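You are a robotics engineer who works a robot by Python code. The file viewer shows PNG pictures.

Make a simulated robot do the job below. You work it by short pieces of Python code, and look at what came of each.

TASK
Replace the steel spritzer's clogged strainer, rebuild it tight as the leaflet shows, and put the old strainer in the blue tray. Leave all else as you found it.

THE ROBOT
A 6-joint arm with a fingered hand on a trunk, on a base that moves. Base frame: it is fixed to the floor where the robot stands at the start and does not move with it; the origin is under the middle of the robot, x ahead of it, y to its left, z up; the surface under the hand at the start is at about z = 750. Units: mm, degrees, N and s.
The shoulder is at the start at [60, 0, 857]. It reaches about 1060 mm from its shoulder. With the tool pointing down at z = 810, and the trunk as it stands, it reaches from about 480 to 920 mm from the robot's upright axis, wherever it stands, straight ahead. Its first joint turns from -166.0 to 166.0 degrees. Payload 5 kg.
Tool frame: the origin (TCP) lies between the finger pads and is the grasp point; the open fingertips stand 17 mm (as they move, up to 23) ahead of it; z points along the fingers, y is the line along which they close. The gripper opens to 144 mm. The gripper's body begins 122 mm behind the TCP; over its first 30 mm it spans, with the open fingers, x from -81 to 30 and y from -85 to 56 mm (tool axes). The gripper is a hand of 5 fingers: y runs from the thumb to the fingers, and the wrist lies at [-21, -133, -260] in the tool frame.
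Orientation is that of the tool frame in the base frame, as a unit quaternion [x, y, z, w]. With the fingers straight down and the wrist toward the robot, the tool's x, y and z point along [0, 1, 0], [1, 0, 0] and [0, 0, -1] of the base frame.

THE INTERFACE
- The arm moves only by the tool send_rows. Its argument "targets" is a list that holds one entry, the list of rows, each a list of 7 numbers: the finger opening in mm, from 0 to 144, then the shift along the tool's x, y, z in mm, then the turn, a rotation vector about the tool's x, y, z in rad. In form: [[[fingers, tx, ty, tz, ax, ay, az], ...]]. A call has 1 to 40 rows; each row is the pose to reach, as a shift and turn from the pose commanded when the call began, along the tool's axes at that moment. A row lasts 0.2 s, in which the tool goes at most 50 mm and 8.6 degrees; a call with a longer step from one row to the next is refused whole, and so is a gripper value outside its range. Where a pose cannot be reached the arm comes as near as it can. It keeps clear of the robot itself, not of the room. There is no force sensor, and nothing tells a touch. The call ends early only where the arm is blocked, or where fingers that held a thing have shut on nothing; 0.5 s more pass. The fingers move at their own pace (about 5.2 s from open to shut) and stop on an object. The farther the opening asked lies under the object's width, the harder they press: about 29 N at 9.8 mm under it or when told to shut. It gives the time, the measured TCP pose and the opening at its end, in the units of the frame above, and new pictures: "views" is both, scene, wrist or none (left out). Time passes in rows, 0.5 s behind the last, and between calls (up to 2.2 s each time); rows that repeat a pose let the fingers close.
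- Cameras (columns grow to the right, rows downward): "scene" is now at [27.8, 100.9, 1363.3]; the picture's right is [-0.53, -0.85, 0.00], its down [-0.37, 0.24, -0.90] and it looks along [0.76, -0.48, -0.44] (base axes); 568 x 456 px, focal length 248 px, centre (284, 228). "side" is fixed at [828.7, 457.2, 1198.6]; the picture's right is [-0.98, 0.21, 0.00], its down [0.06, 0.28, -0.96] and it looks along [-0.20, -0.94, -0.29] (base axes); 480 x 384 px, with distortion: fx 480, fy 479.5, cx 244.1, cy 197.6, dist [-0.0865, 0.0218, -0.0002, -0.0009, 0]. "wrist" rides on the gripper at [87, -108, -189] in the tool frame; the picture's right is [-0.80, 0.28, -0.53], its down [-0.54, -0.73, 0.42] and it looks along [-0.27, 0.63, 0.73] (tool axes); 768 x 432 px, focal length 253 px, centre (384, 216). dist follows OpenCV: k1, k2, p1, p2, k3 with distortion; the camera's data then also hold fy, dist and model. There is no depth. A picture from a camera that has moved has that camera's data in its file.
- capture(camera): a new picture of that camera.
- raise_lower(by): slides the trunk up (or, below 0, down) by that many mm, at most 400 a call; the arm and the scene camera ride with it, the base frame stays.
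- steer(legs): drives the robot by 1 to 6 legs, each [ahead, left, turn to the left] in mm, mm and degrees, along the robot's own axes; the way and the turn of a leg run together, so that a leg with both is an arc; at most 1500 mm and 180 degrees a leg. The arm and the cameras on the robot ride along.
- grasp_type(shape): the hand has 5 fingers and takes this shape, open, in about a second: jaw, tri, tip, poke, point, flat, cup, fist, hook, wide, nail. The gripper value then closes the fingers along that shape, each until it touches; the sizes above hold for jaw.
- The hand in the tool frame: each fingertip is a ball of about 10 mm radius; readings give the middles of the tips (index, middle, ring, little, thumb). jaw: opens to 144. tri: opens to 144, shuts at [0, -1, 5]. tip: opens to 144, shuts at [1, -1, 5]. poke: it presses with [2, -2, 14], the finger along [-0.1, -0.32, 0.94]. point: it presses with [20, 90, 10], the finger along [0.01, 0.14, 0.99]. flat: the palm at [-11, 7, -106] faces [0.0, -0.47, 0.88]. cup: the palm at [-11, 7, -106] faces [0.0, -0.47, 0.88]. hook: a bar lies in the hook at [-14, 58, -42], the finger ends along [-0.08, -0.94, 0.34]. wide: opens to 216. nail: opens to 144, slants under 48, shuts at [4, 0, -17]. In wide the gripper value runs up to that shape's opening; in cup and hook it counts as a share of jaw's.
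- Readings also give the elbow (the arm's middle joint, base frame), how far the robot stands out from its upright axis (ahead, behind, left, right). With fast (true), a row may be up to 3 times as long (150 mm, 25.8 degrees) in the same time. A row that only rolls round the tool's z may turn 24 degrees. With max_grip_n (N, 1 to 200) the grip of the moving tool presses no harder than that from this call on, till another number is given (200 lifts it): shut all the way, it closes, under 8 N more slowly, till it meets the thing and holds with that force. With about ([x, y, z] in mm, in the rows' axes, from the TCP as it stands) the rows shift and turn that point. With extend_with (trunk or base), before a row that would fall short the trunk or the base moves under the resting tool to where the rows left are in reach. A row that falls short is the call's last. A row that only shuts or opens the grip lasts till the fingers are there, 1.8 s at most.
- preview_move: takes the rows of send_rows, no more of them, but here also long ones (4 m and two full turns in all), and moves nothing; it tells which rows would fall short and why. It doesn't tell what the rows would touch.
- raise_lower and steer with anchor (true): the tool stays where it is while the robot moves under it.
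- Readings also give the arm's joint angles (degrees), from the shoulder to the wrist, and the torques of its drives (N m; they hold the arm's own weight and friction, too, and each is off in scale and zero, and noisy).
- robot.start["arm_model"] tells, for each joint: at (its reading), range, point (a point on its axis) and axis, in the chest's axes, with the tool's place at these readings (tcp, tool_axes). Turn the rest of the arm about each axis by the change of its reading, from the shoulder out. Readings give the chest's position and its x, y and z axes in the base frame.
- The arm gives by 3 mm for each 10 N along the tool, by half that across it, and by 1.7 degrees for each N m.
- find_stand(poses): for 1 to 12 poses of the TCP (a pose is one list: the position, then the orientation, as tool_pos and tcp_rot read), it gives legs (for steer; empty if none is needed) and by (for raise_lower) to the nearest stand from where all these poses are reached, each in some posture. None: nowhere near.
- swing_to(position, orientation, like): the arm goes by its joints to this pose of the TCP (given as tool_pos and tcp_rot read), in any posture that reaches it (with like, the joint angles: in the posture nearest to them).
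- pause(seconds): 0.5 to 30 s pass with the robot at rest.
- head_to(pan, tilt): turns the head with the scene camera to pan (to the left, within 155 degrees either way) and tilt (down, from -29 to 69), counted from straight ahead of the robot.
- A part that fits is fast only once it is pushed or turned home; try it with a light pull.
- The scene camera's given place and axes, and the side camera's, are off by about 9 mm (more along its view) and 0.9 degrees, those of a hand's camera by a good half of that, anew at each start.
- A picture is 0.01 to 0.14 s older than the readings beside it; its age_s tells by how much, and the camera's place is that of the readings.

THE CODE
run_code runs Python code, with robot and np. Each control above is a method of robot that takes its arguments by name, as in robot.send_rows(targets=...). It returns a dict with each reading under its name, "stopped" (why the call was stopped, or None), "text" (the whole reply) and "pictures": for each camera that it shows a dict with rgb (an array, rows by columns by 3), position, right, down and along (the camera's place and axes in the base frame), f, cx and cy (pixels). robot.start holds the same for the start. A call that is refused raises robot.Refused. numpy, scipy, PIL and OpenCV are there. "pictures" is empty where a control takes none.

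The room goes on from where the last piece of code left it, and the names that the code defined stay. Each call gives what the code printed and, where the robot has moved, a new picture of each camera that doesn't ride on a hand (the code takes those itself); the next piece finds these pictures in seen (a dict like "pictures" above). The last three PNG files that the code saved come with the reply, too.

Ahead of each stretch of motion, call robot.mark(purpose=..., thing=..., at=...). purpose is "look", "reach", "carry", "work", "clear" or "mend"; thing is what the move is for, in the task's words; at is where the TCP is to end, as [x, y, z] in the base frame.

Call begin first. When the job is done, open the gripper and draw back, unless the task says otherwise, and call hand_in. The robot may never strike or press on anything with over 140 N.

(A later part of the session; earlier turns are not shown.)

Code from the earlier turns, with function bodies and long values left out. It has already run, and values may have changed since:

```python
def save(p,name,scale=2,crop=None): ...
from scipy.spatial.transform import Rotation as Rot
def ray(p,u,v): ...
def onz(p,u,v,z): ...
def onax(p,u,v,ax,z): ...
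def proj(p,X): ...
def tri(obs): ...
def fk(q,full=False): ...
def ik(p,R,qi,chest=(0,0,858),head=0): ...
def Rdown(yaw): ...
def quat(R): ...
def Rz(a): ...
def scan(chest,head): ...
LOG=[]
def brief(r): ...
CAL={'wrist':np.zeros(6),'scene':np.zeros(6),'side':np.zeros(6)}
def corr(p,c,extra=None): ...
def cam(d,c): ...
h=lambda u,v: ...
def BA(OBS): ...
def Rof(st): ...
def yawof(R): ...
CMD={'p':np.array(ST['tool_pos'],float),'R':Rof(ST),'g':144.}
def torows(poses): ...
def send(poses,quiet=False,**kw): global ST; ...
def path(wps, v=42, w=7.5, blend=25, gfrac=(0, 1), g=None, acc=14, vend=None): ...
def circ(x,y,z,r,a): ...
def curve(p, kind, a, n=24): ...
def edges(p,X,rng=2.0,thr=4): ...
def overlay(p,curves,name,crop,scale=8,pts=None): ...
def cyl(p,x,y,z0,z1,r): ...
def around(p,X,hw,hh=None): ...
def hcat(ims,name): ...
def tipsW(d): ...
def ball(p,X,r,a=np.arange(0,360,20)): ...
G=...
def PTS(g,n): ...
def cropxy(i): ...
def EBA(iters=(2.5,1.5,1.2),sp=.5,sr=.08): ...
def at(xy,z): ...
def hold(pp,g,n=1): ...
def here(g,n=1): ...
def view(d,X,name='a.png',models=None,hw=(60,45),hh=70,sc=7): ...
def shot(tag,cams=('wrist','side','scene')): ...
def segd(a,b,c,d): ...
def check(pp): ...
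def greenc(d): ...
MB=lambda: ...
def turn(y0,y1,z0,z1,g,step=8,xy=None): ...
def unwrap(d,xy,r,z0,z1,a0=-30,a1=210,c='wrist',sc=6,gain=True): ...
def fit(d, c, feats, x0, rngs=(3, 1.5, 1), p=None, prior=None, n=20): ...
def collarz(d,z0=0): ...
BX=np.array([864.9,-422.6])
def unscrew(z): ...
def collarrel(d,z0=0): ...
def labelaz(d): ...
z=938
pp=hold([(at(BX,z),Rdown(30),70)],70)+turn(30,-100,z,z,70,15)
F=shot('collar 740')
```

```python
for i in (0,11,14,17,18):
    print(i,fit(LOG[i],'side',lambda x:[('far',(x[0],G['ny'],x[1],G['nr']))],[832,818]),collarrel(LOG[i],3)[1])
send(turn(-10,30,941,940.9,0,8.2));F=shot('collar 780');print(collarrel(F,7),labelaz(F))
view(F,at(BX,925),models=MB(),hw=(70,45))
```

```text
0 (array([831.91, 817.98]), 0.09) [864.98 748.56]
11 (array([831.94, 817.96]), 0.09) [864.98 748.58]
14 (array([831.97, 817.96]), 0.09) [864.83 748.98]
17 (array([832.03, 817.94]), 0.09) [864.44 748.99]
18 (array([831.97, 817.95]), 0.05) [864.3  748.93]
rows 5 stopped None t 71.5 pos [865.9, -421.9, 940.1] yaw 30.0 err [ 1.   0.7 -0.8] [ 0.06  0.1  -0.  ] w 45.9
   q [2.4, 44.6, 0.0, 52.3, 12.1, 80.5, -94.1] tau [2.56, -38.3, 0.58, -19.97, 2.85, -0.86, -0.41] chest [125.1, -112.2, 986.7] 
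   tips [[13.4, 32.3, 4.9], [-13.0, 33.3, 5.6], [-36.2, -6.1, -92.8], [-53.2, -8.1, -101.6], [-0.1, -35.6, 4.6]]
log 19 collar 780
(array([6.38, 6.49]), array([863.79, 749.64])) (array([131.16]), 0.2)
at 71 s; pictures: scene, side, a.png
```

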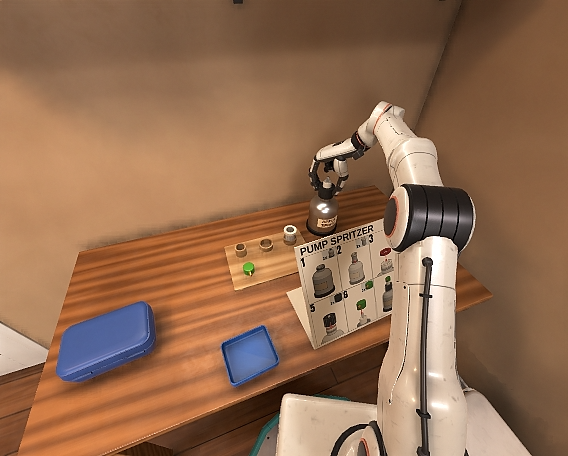

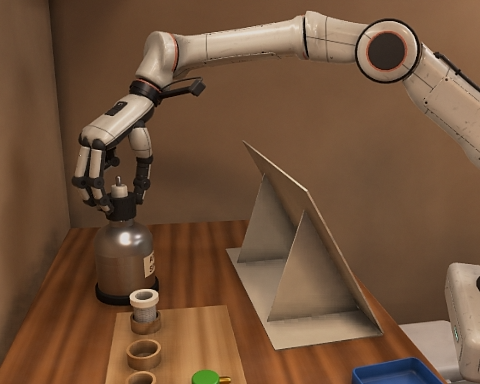

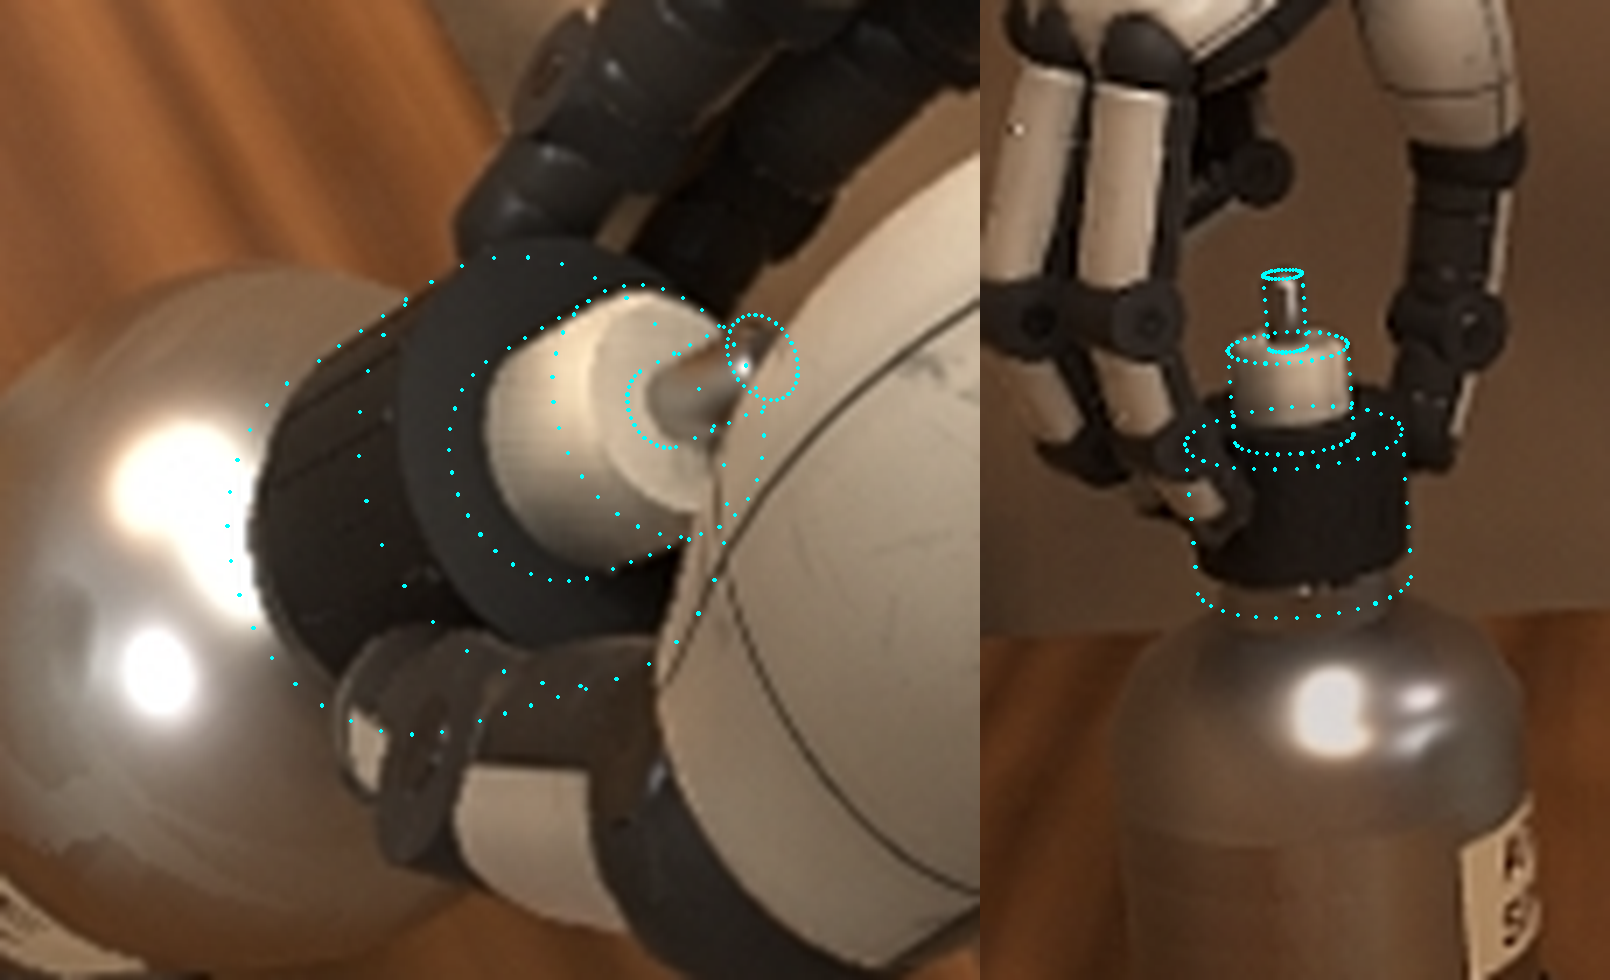

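```python
z=939
send(hold([(at(BX,z),Rdown(30),0),(at(BX,z),Rdown(30),70)],70,0)+turn(30,-100,z,z,70,15));F=shot('open -100')
# mean place of the wrist camera on the tool, so that it can be hung on any tool pose
WP=np.mean([Rof(d['st']).T@(d['wrist']['position']-d['st']['tool_pos']) for d in LOG],0)
WR=Rot.from_matrix([Rof(d['st']).T@np.stack([d['wrist'][k] for k in('right','down','along')],1) for d in LOG]).mean().as_matrix()
def wcam(d,p,R):
    q=dict(d['wrist']);q['position']=p+R@WP;q['right'],q['down'],q['along']=(R@WR).T;return corr(q,CAL['wrist'])
def ccam(d): return wcam(d,*d['cmd'])
for i in (9,len(LOG)-1):
    d=LOG[i];dz=0 if i==9 else 6.5
    print(i,'base',fit(d,'wrist',lambda x:[('arc',(x[0],x[1],G['tz']+1,G['br'],-55,55))],BX,p={'wrist':ccam(d)}),
      'collar',fit(d,'wrist',lambda x:[('near',(x[0],x[1],G['cz0']+1+dz,G['cr'])),('left',(x[0],x[1],G['cz0']+dz,G['cz1']+dz,G['cr'])),('near',(x[0],x[1],G['cz1']+dz,G['pr']))],BX,p={'wrist':ccam(d)}),
      'side',collarrel(d,dz),labelaz(d))
view(F,at(BX,925),models=MB(),hw=(70,45))
```

```text
rows 11 stopped None t 75.2 pos [866.7, -421.5, 939.9] yaw -100.1 err [1.8 1.1 0.9] [-0.01 -0.11 -0.1 ] w 69.8
   q [-17.7, 49.4, 0.0, 44.0, -69.5, 103.8, 58.2] tau [0.93, -36.09, 0.67, -15.82, -2.28, -0.95, -0.19] chest [125.6, -111.9, 986.7] 
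   tips [[13.2, 44.4, 6.3], [-11.7, 44.5, 5.7], [-35.4, -9.9, -79.2], [-51.9, -10.9, -87.7], [-0.2, -47.4, 3.6]]
log 20 open -100
9 base (array([ 863.72, -421.99]), 0.06) collar (array([ 863.39, -422.13]), 0.11) side (array([0.07, 0.39]), array([864.93, 748.49])) (array([128.44]), 0.1)
20 base (array([ 860.54, -423.74]), 0.02) collar (array([ 861.16, -423.49]), 0.21) side (array([6.02, 6.25]), array([863.61, 748.99])) (array([132.13]), 0.1)
at 75 s; pictures: scene, side, a.png
```

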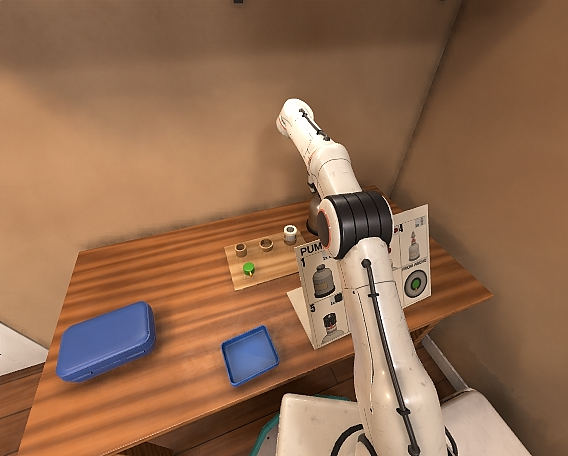

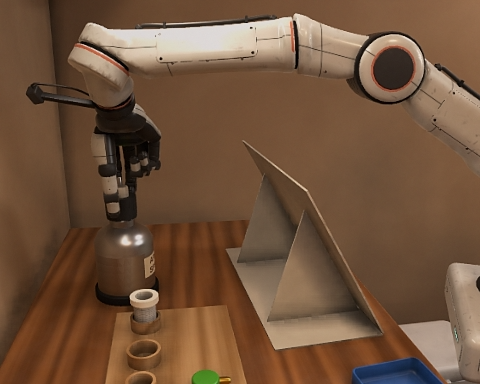

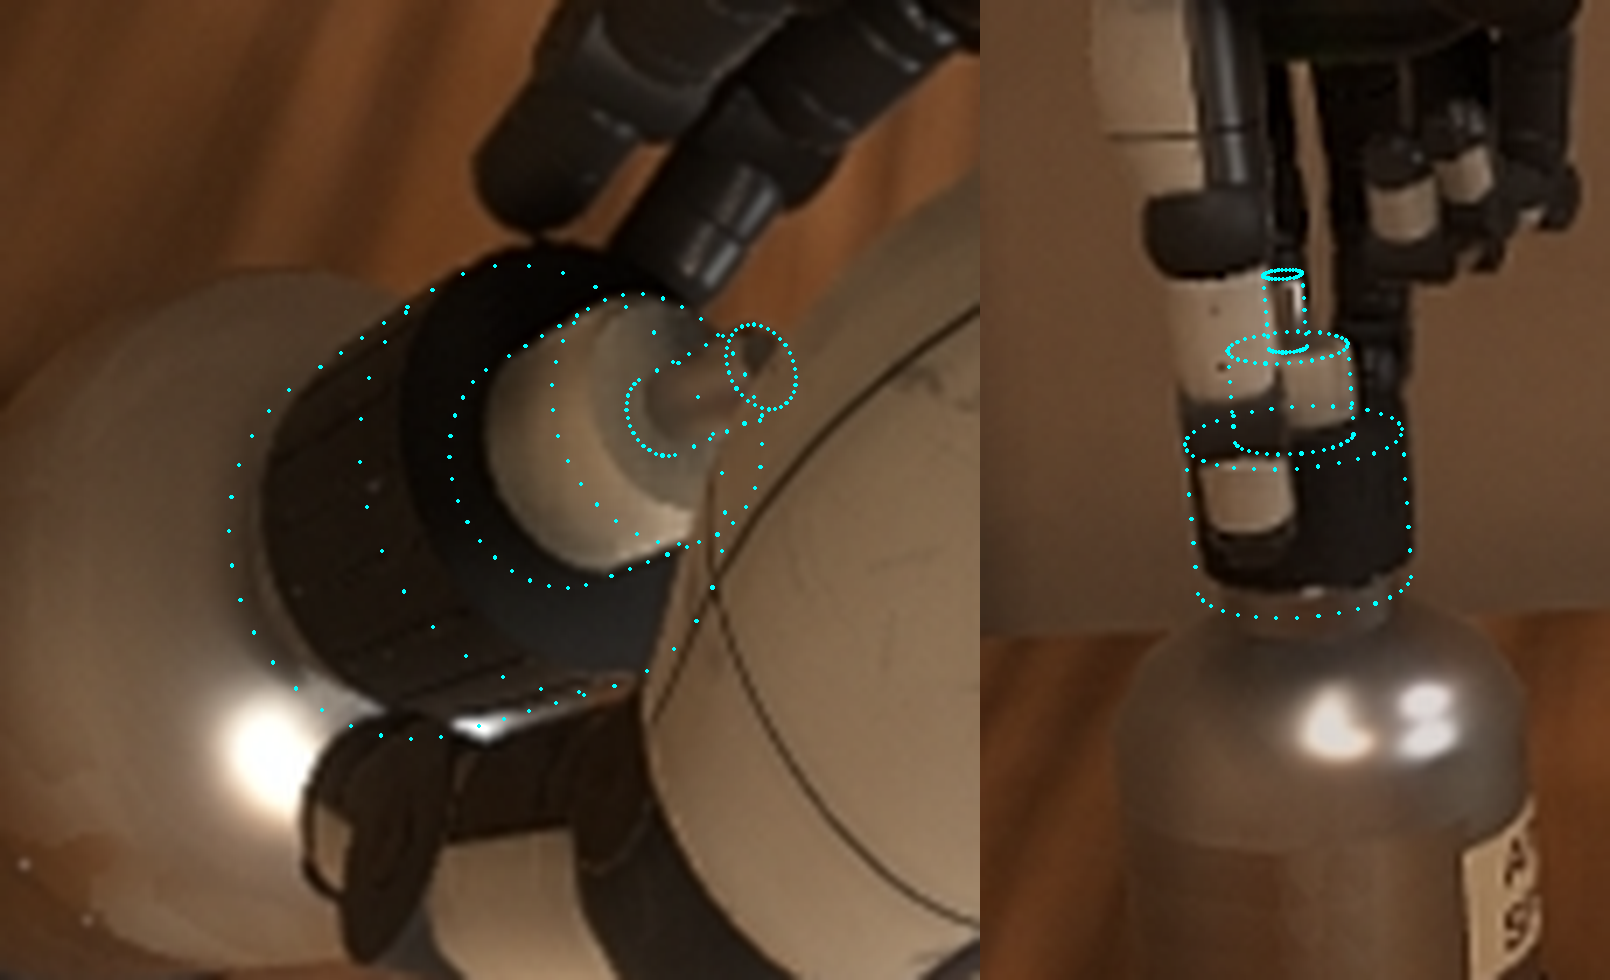

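```python
BX=np.array([863.0,-423.5]);BT=np.array([863.5,-423.3])
pp=hold([(at(BX,z),Rdown(-100),70)],0)
send(pp+turn(-100,30,z,z+2.4,0,8.2));F=shot('collar 910');print(collarrel(F,8),labelaz(F))
view(F,at(BX,925),models=MB(),hw=(70,45))
```

```text
rows 18 stopped None t 80.5 pos [863.8, -422.0, 940.3] yaw 30.0 err [ 0.8  1.5 -1.1] [-0.26  0.02 -0.  ] w 45.7
   q [2.5, 44.2, 0.0, 52.9, 12.3, 79.9, -94.3] tau [3.27, -37.76, 0.07, -19.03, 2.32, -0.84, -0.44] chest [125.3, -112.1, 986.7] 
   tips [[11.9, 32.7, 5.5], [-12.9, 33.1, 4.8], [-35.7, -7.3, -93.5], [-52.8, -7.9, -99.7], [0.8, -36.3, 3.9]]
log 21 collar 910
(array([7.13, 7.08]), array([863.55, 748.98])) (array([132.16]), 0.09)
at 81 s; pictures: scene, side, a.png
```

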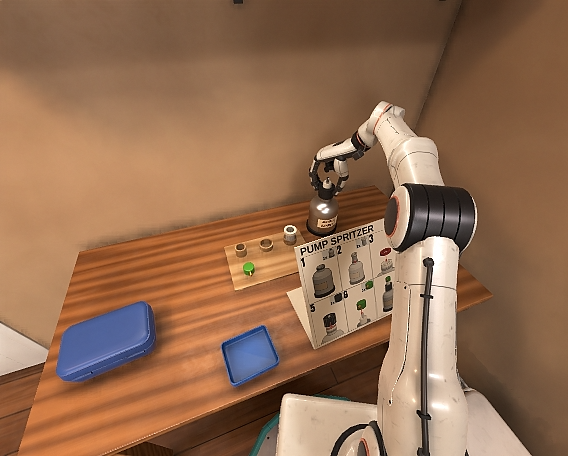

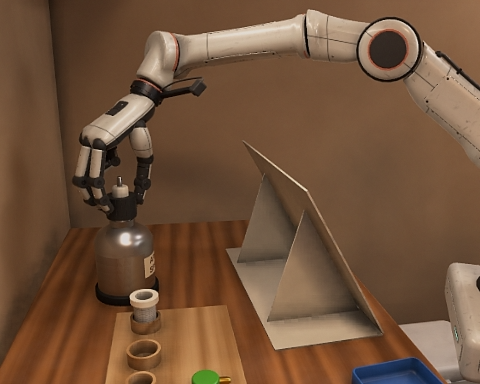

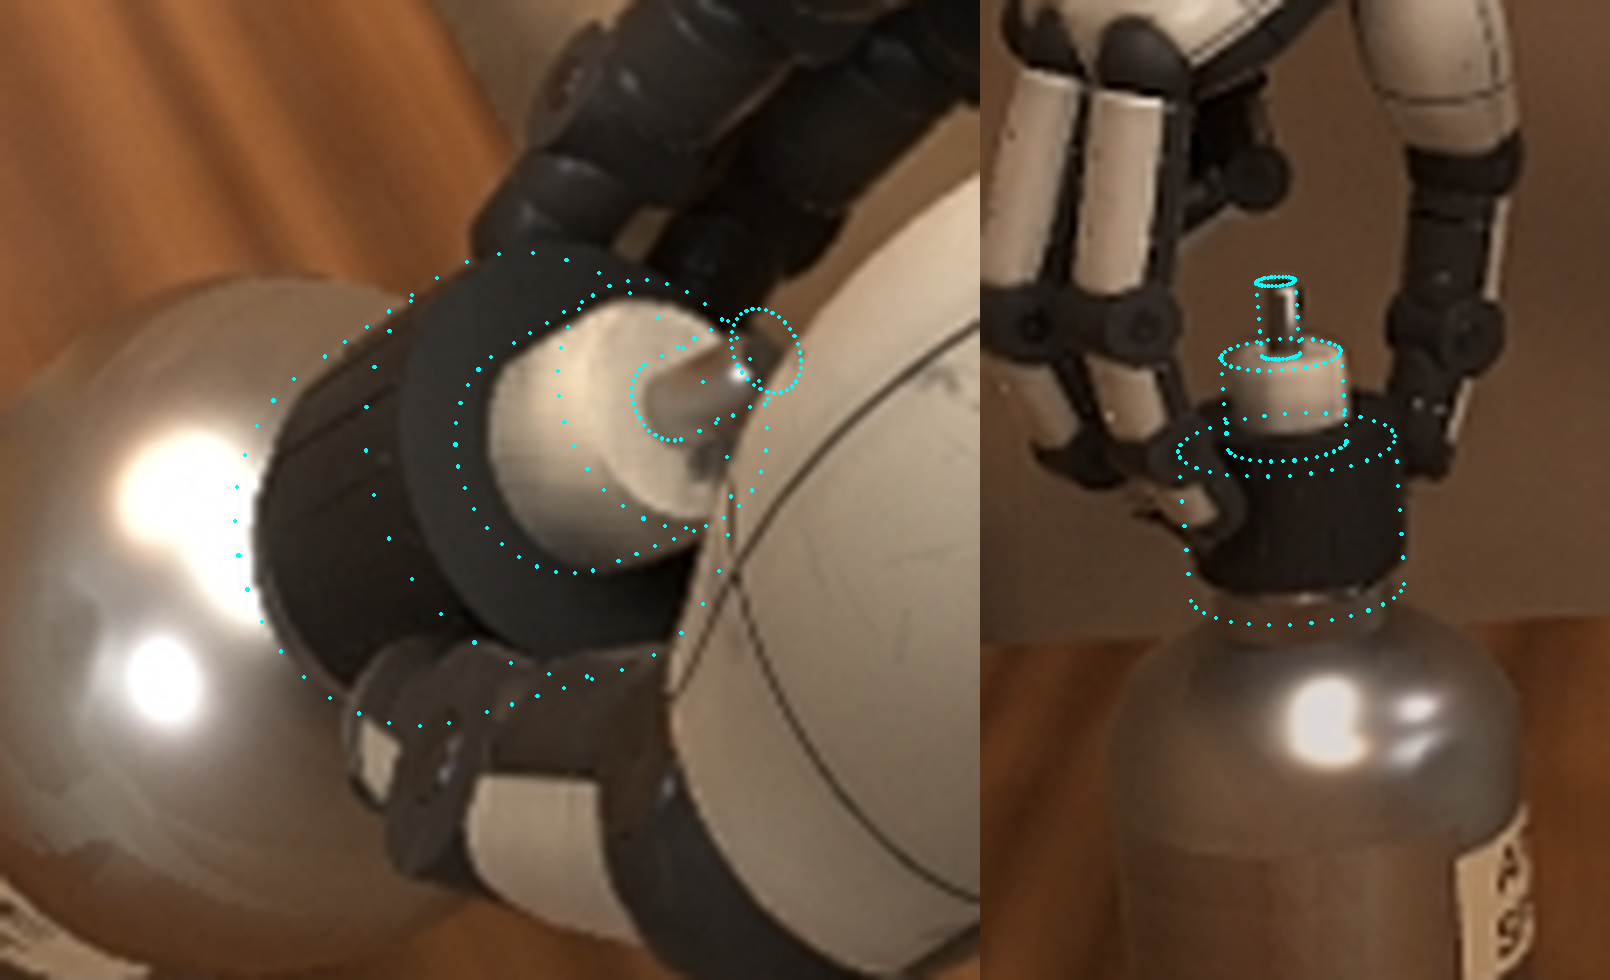

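```python
G['bx'],G['by']=BT
send(path([(CMD['p']+[0,0,2.5],30)],v=3,acc=3));F=shot('light pull');print(collarrel(F,8.5),labelaz(F))
```

```text
rows 1 stopped None t 80.9 pos [863.8, -422.2, 940.5] yaw 30.0 err [ 0.8  1.3 -3.4] [-0.16 -0.04 -0.  ] w 45.7
   q [2.5, 44.4, 0.0, 52.6, 12.2, 80.3, -94.2] tau [3.73, -39.48, 0.24, -20.3, 2.6, -0.67, -0.43] chest [125.4, -112.2, 986.6] 
   tips [[11.9, 32.7, 5.5], [-12.9, 33.1, 4.8], [-35.7, -7.3, -93.5], [-52.8, -7.9, -99.7], [0.8, -36.3, 3.9]]
log 22 light pull
(array([7.19, 7.39]), array([863.64, 748.54])) (array([130.13]), 0.1)
at 81 s; pictures: scene, side
```

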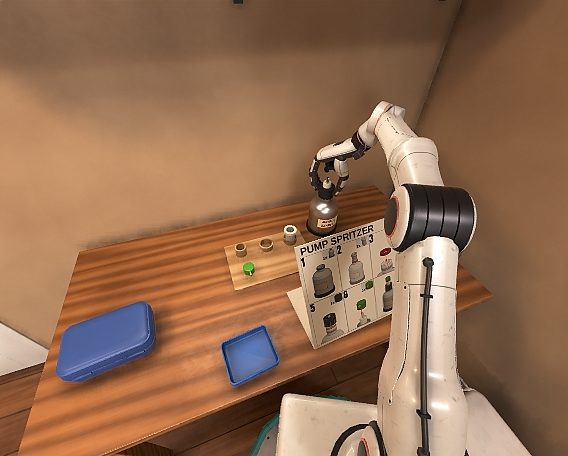

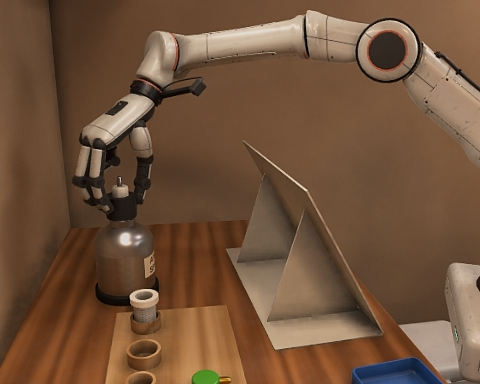

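```python
z=940.2;BX=np.array([863.0,-423.2])
pp=hold([(at(BX,z),Rdown(30),70)],70)+turn(30,-100,z,z,70,15)
send(hold(pp,0)+turn(-100,-45,z,z+2.3,0,8.2));F=shot('collar 965');print(collarrel(F,8.5),labelaz(F))
view(F,at(BX,925),models=MB(),hw=(70,45))
```

```text
rows 19 stopped None t 86.3 pos [863.7, -423.2, 940.4] yaw -44.8 err [ 0.7  0.  -2.1] [0.06 0.15 0.18] w 44.0
   q [-10.4, 29.3, 0.0, 76.4, -35.6, 49.4, 25.0] tau [0.23, -35.56, 0.23, -19.33, -0.69, -1.87, -0.17] chest [125.3, -112.2, 986.6] 
   tips [[11.5, 32.5, 6.3], [-13.4, 32.4, 6.1], [-35.4, -7.1, -93.1], [-52.8, -7.9, -99.7], [0.8, -36.3, 3.9]]
log 23 collar 965
(array([7.58, 7.76]), array([863.72, 748.56])) (array([130.13]), 0.1)
at 86 s; pictures: scene, side, a.png
```

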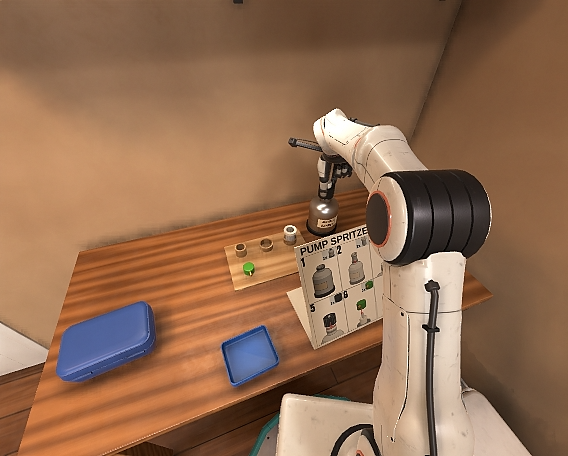

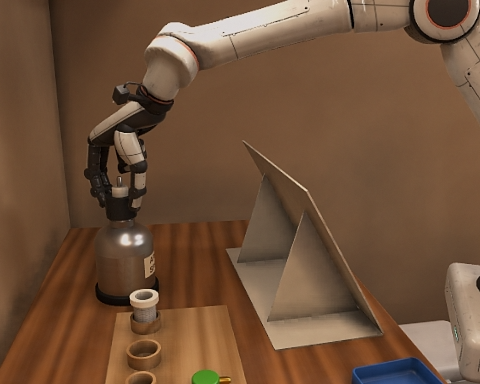

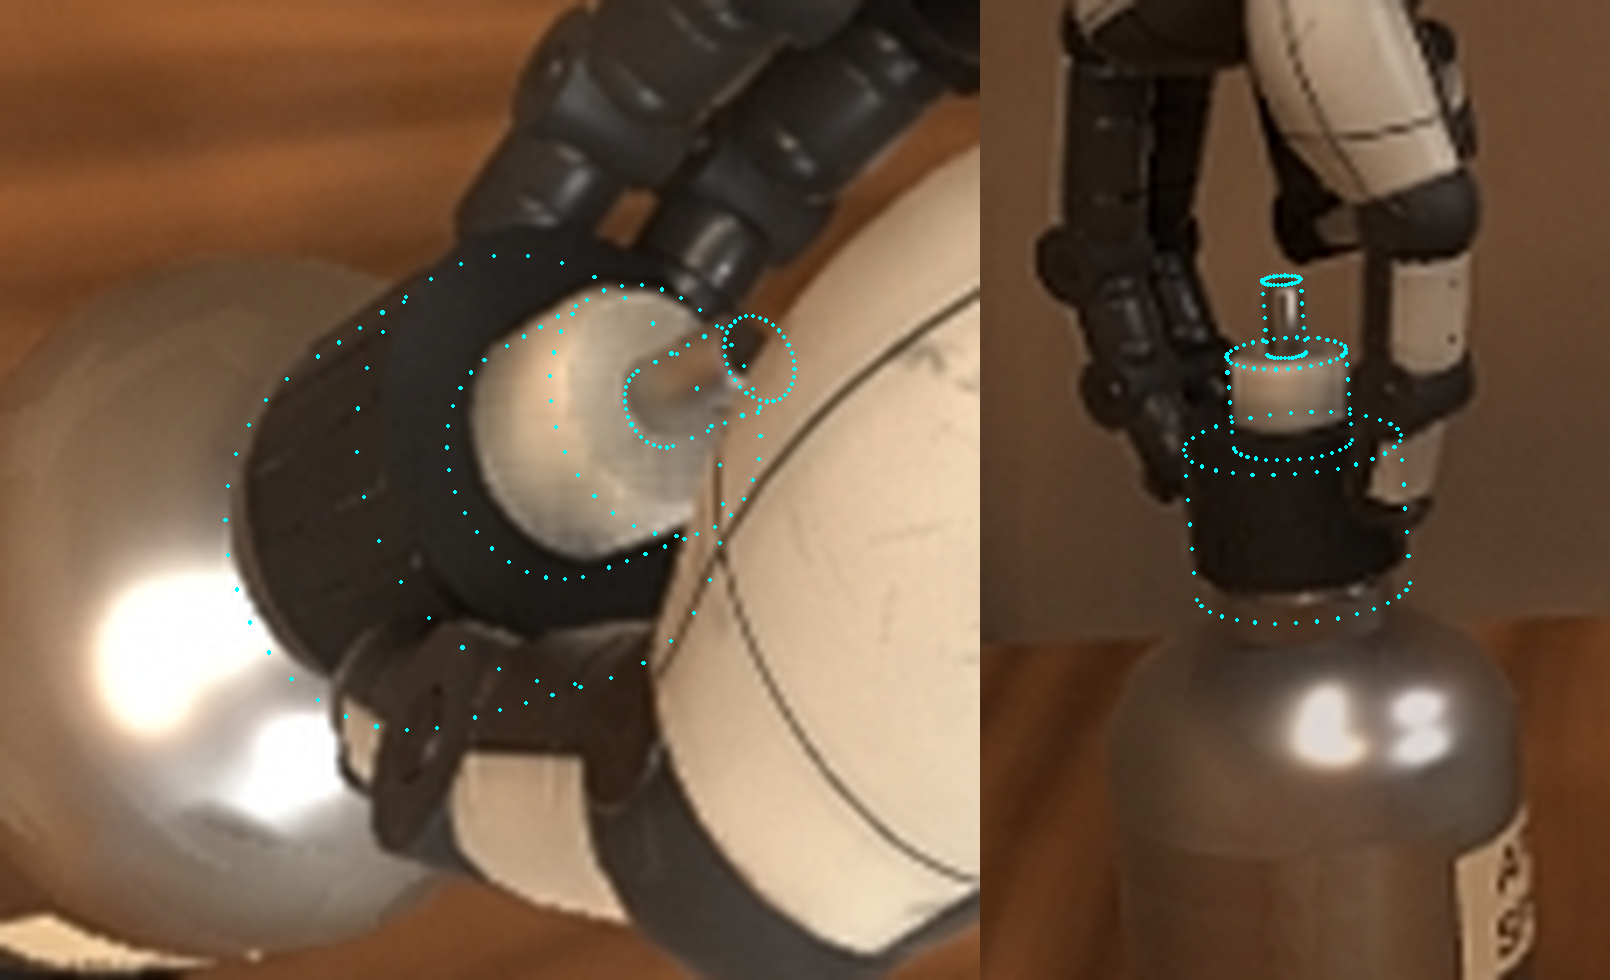

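```python
send(turn(-45,30,z+2.3,z+3.0,0,8.4));F=shot('collar 1040');print(collarrel(F,9.5),labelaz(F))
view(F,at(BX,925),models=MB(),hw=(70,45))
```

```text
rows 9 stopped None t 88.5 pos [864.1, -422.8, 941.7] yaw 30.1 err [ 1.1  0.4 -1.5] [-0.31 -0.08  0.1 ] w 43.5
   q [2.5, 44.2, 0.0, 52.7, 12.3, 80.2, -94.5] tau [3.8, -39.84, 0.28, -19.74, 2.37, -0.08, -0.39] chest [125.7, -112.3, 986.7] 
   tips [[13.5, 31.8, 5.8], [-12.2, 32.3, 6.7], [-35.6, -6.1, -93.4], [-52.8, -7.9, -99.7], [0.8, -36.3, 3.9]]
log 24 collar 1040
(array([8.41, 8.6 ]), array([863.71, 748.56])) (array([130.21]), 0.11)
at 88 s; pictures: scene, side, a.png
```

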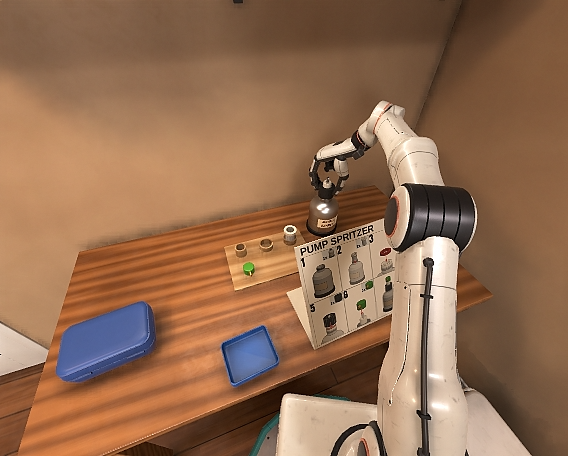

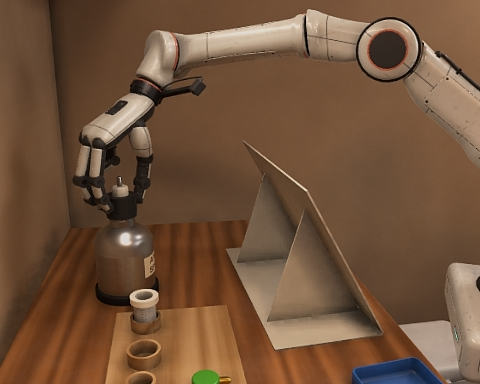

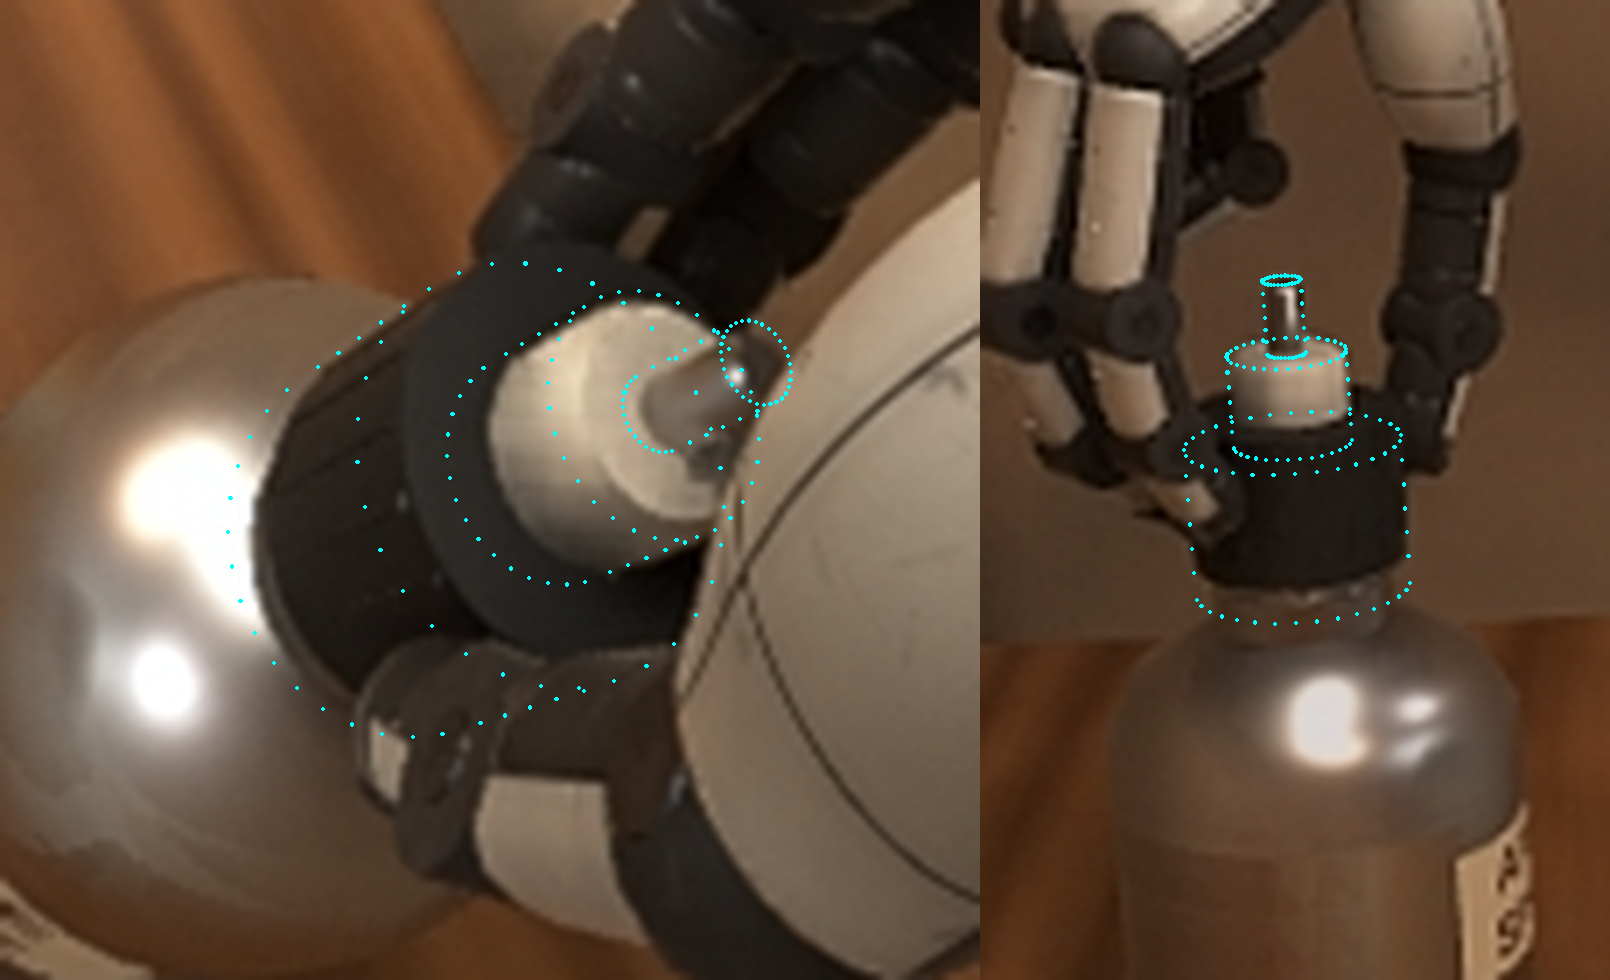

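```python
z=941.2
pp=hold([(at(BX,z),Rdown(30),70)],70)+turn(30,-100,z,z,70,15)
send(hold(pp,0)+turn(-100,-35,z,z+2.8,0,8.2));F=shot('collar 1105');print(collarrel(F,10),labelaz(F))
view(F,at(BX,925),models=MB(),hw=(70,45))
```

```text
rows 20 stopped None t 94.4 pos [864.5, -424.6, 944.3] yaw -34.7 err [ 1.5 -1.4  0.3] [0.   0.   0.28] w 46.6
   q [-8.2, 28.4, 0.0, 77.4, -24.6, 44.8, 9.2] tau [1.16, -33.06, 0.33, -18.35, -0.25, -2.08, -0.2] chest [125.1, -112.1, 986.7] 
   tips [[13.5, 31.8, 5.8], [-12.1, 33.7, 4.4], [-36.6, -6.8, -92.4], [-52.8, -7.9, -99.7], [0.2, -36.0, 4.0]]
log 25 collar 1105
(array([12.21, 12.46]), array([863.73, 748.61])) (array([130.2]), 0.11)
at 94 s; pictures: scene, side, a.png
```

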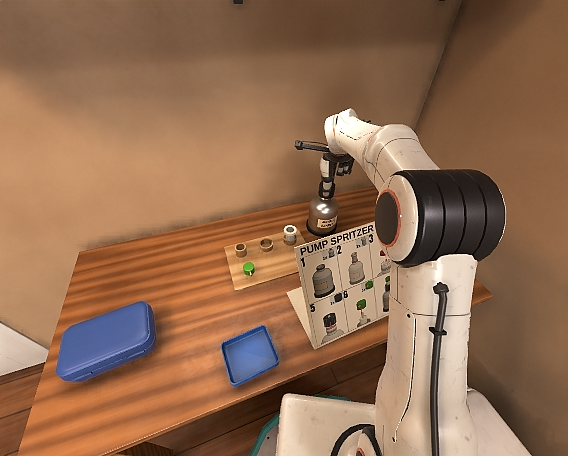

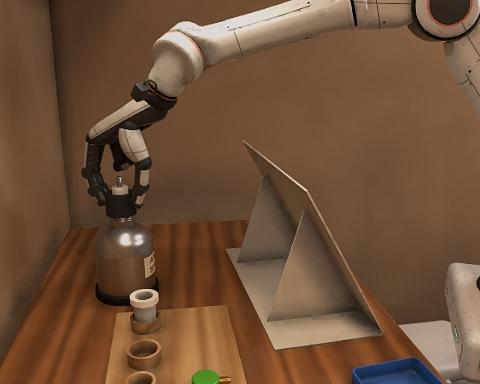

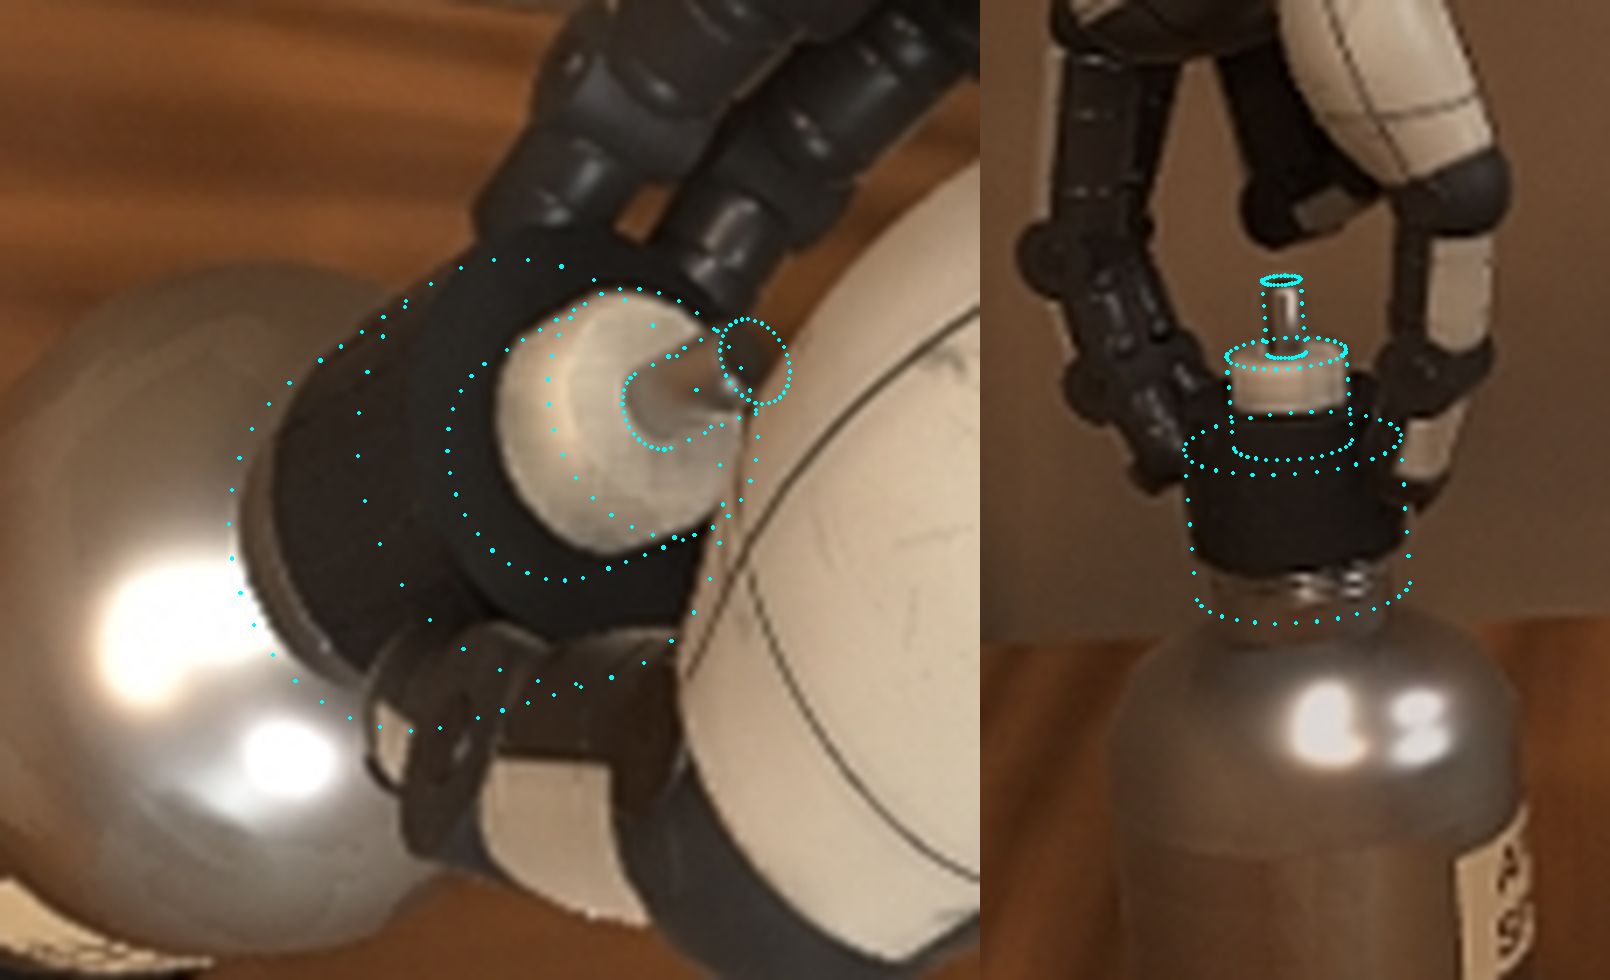

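```python
COLLAR_FREE=(CMD['p'].copy(),-35,12.3)
robot.mark(purpose='carry',thing='black collar of the spritzer',at=[750,-170,791])
send(path([(at(BX,974),-35)],v=8,acc=4,vend=8));F=shot('collar up 30')
view(F,at(BX,935),models=MB(),hw=(70,45))
```

```text
rows 5 stopped None t 95.6 pos [862.3, -422.0, 973.4] yaw -35.0 err [-0.7  1.2 -0.6] [0.   0.   0.03] w 46.6
   q [-8.2, 27.3, 0.0, 75.0, -24.8, 48.9, 7.1] tau [0.81, -31.53, 0.34, -18.59, -0.18, -1.93, -0.35] chest [125.1, -112.0, 986.7] 
   tips [[13.5, 31.8, 5.8], [-12.1, 33.7, 4.4], [-36.6, -6.8, -92.4], [-52.8, -7.9, -99.7], [0.2, -36.0, 4.0]]
log 26 collar up 30
at 96 s; pictures: scene, side, a.png
```

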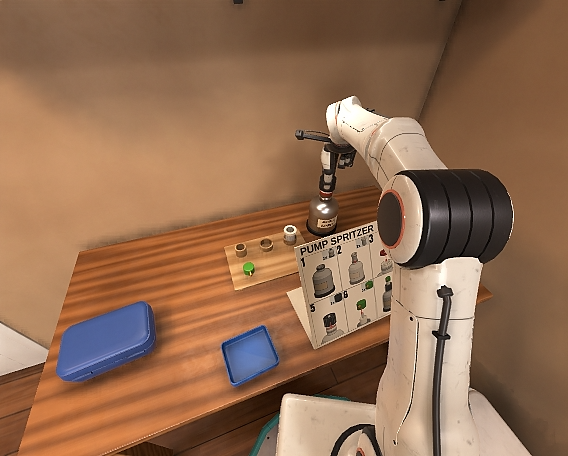

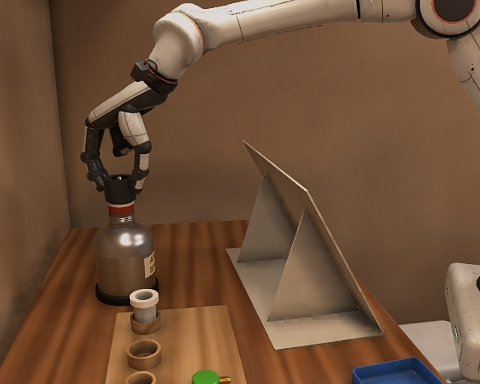

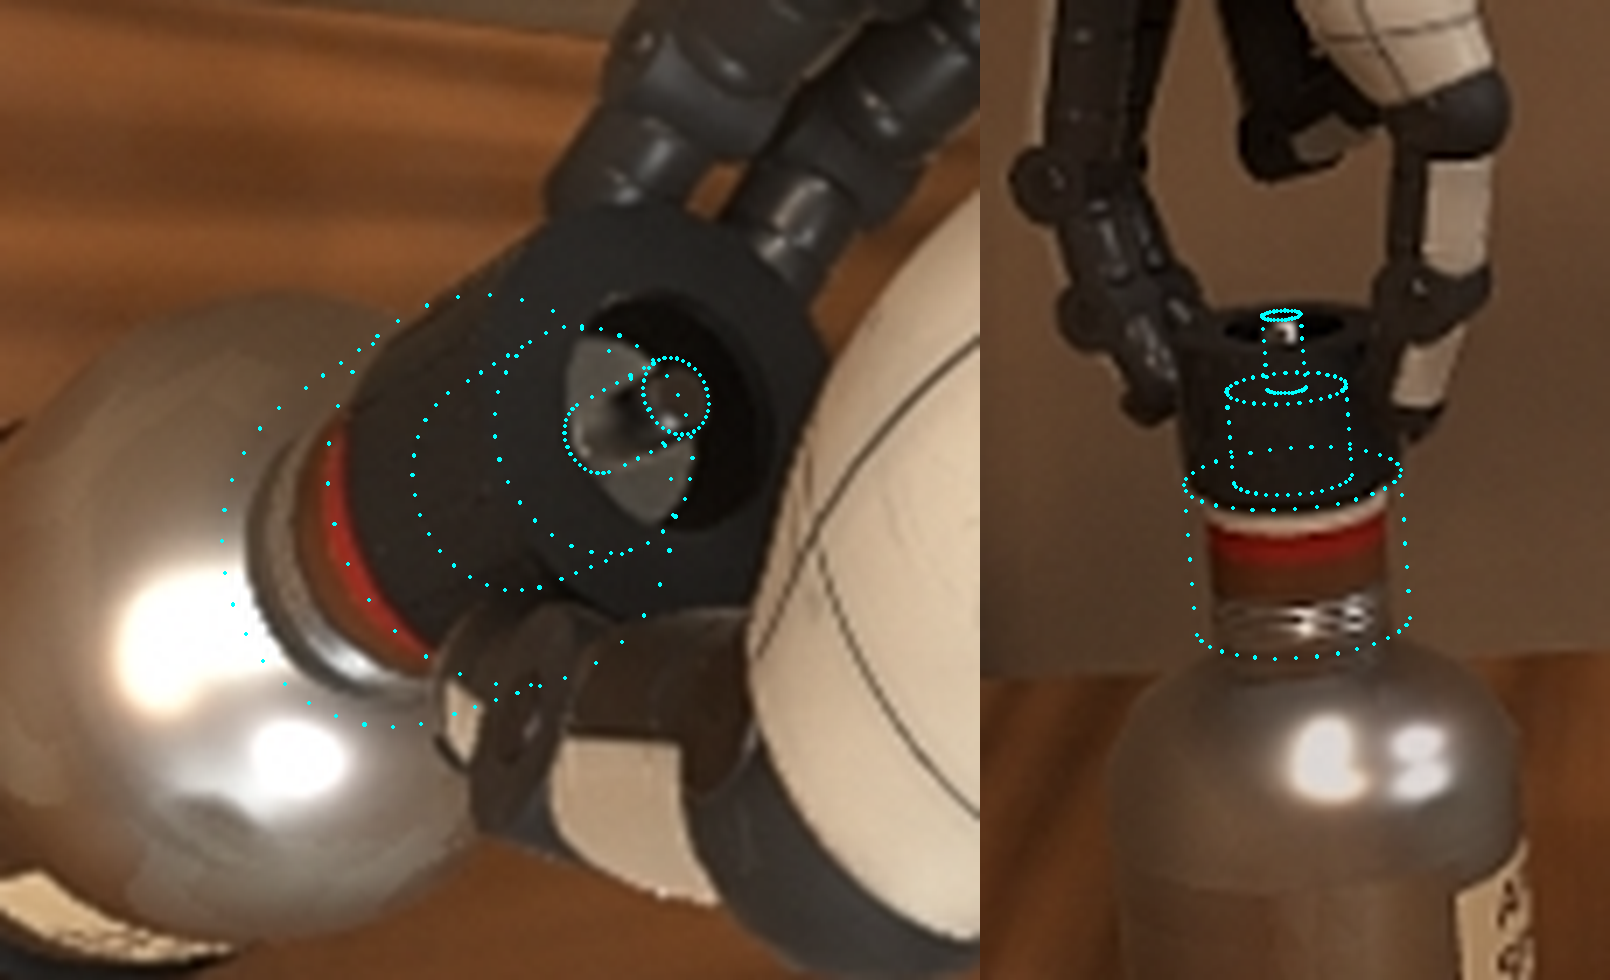

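```python
COL_XY=np.array([755.,-168])
pp=path([(at(BX,1055),-35),(at(COL_XY+[25,-60],960),-58),(at(COL_XY,870),-60),(at(COL_XY,789.6),-60)],vend=6,blend=25)
for p,R,g in pp: print(p,round(yawof(R)))
if check(pp):
    send(pp);F1=shot('collar down')
    hcat([overlay(LOG[i]['wrist'],[],None,(325,225,425,325),7) for i in (26,27)],'a.png')
    p=cam(F1,'side')
    hcat([overlay(p,cyl(p,*COL_XY,757.6,798.7,28.4),None,around(p,at(COL_XY,800),45,50),8),overlay(p,[],None,around(p,at(BT,940),25,33),12)],'b.png')
```

```text
[ 863.   -423.2   986.94] -35
[ 863.   -423.2  1012.83] -35
[ 861.32 -419.26 1045.05] -35
[ 850.32 -393.38 1040.49] -39
[ 836.45 -360.77 1024.62] -42
[ 822.59 -328.15 1008.74] -46
[ 808.72 -295.54  992.87] -50
[ 794.85 -262.92  977.  ] -54
[ 781.63 -231.79  959.13] -58
[ 771.87 -208.5   930.75] -59
[ 763.13 -187.51  899.27] -59
[ 756.74 -172.18  871.35] -60
[ 755.   -168.    845.08] -60
[ 755.   -168.    822.89] -60
[ 755.   -168.    806.24] -60
[ 755.   -168.    795.15] -60
[ 755.  -168.   789.6] -60
clear (55, 'palm', 2, 16) ikerr 0.0 maxdq 11 minj6 51 q [-39.  22.   0. 110. -66.  53.  92.]
rows 17 stopped None t 99.6 pos [755.9, -166.9, 790.6] yaw -59.7 err [0.9 1.1 1. ] [0.27 0.31 0.27] w 45.9
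   q [-38.6, 22.3, 0.0, 110.1, -65.3, 53.0, 91.1] tau [-0.14, -25.97, 0.1, -13.63, -1.35, 0.28, -0.3] chest [124.6, -110.7, 988.0] 
   tips [[13.5, 31.8, 5.8], [-13.1, 32.9, 5.2], [-35.8, -5.8, -92.4], [-52.7, -8.3, -100.1], [0.2, -36.0, 4.0]]
log 27 collar down
at 100 s; pictures: scene, side, a.png, b.png
```

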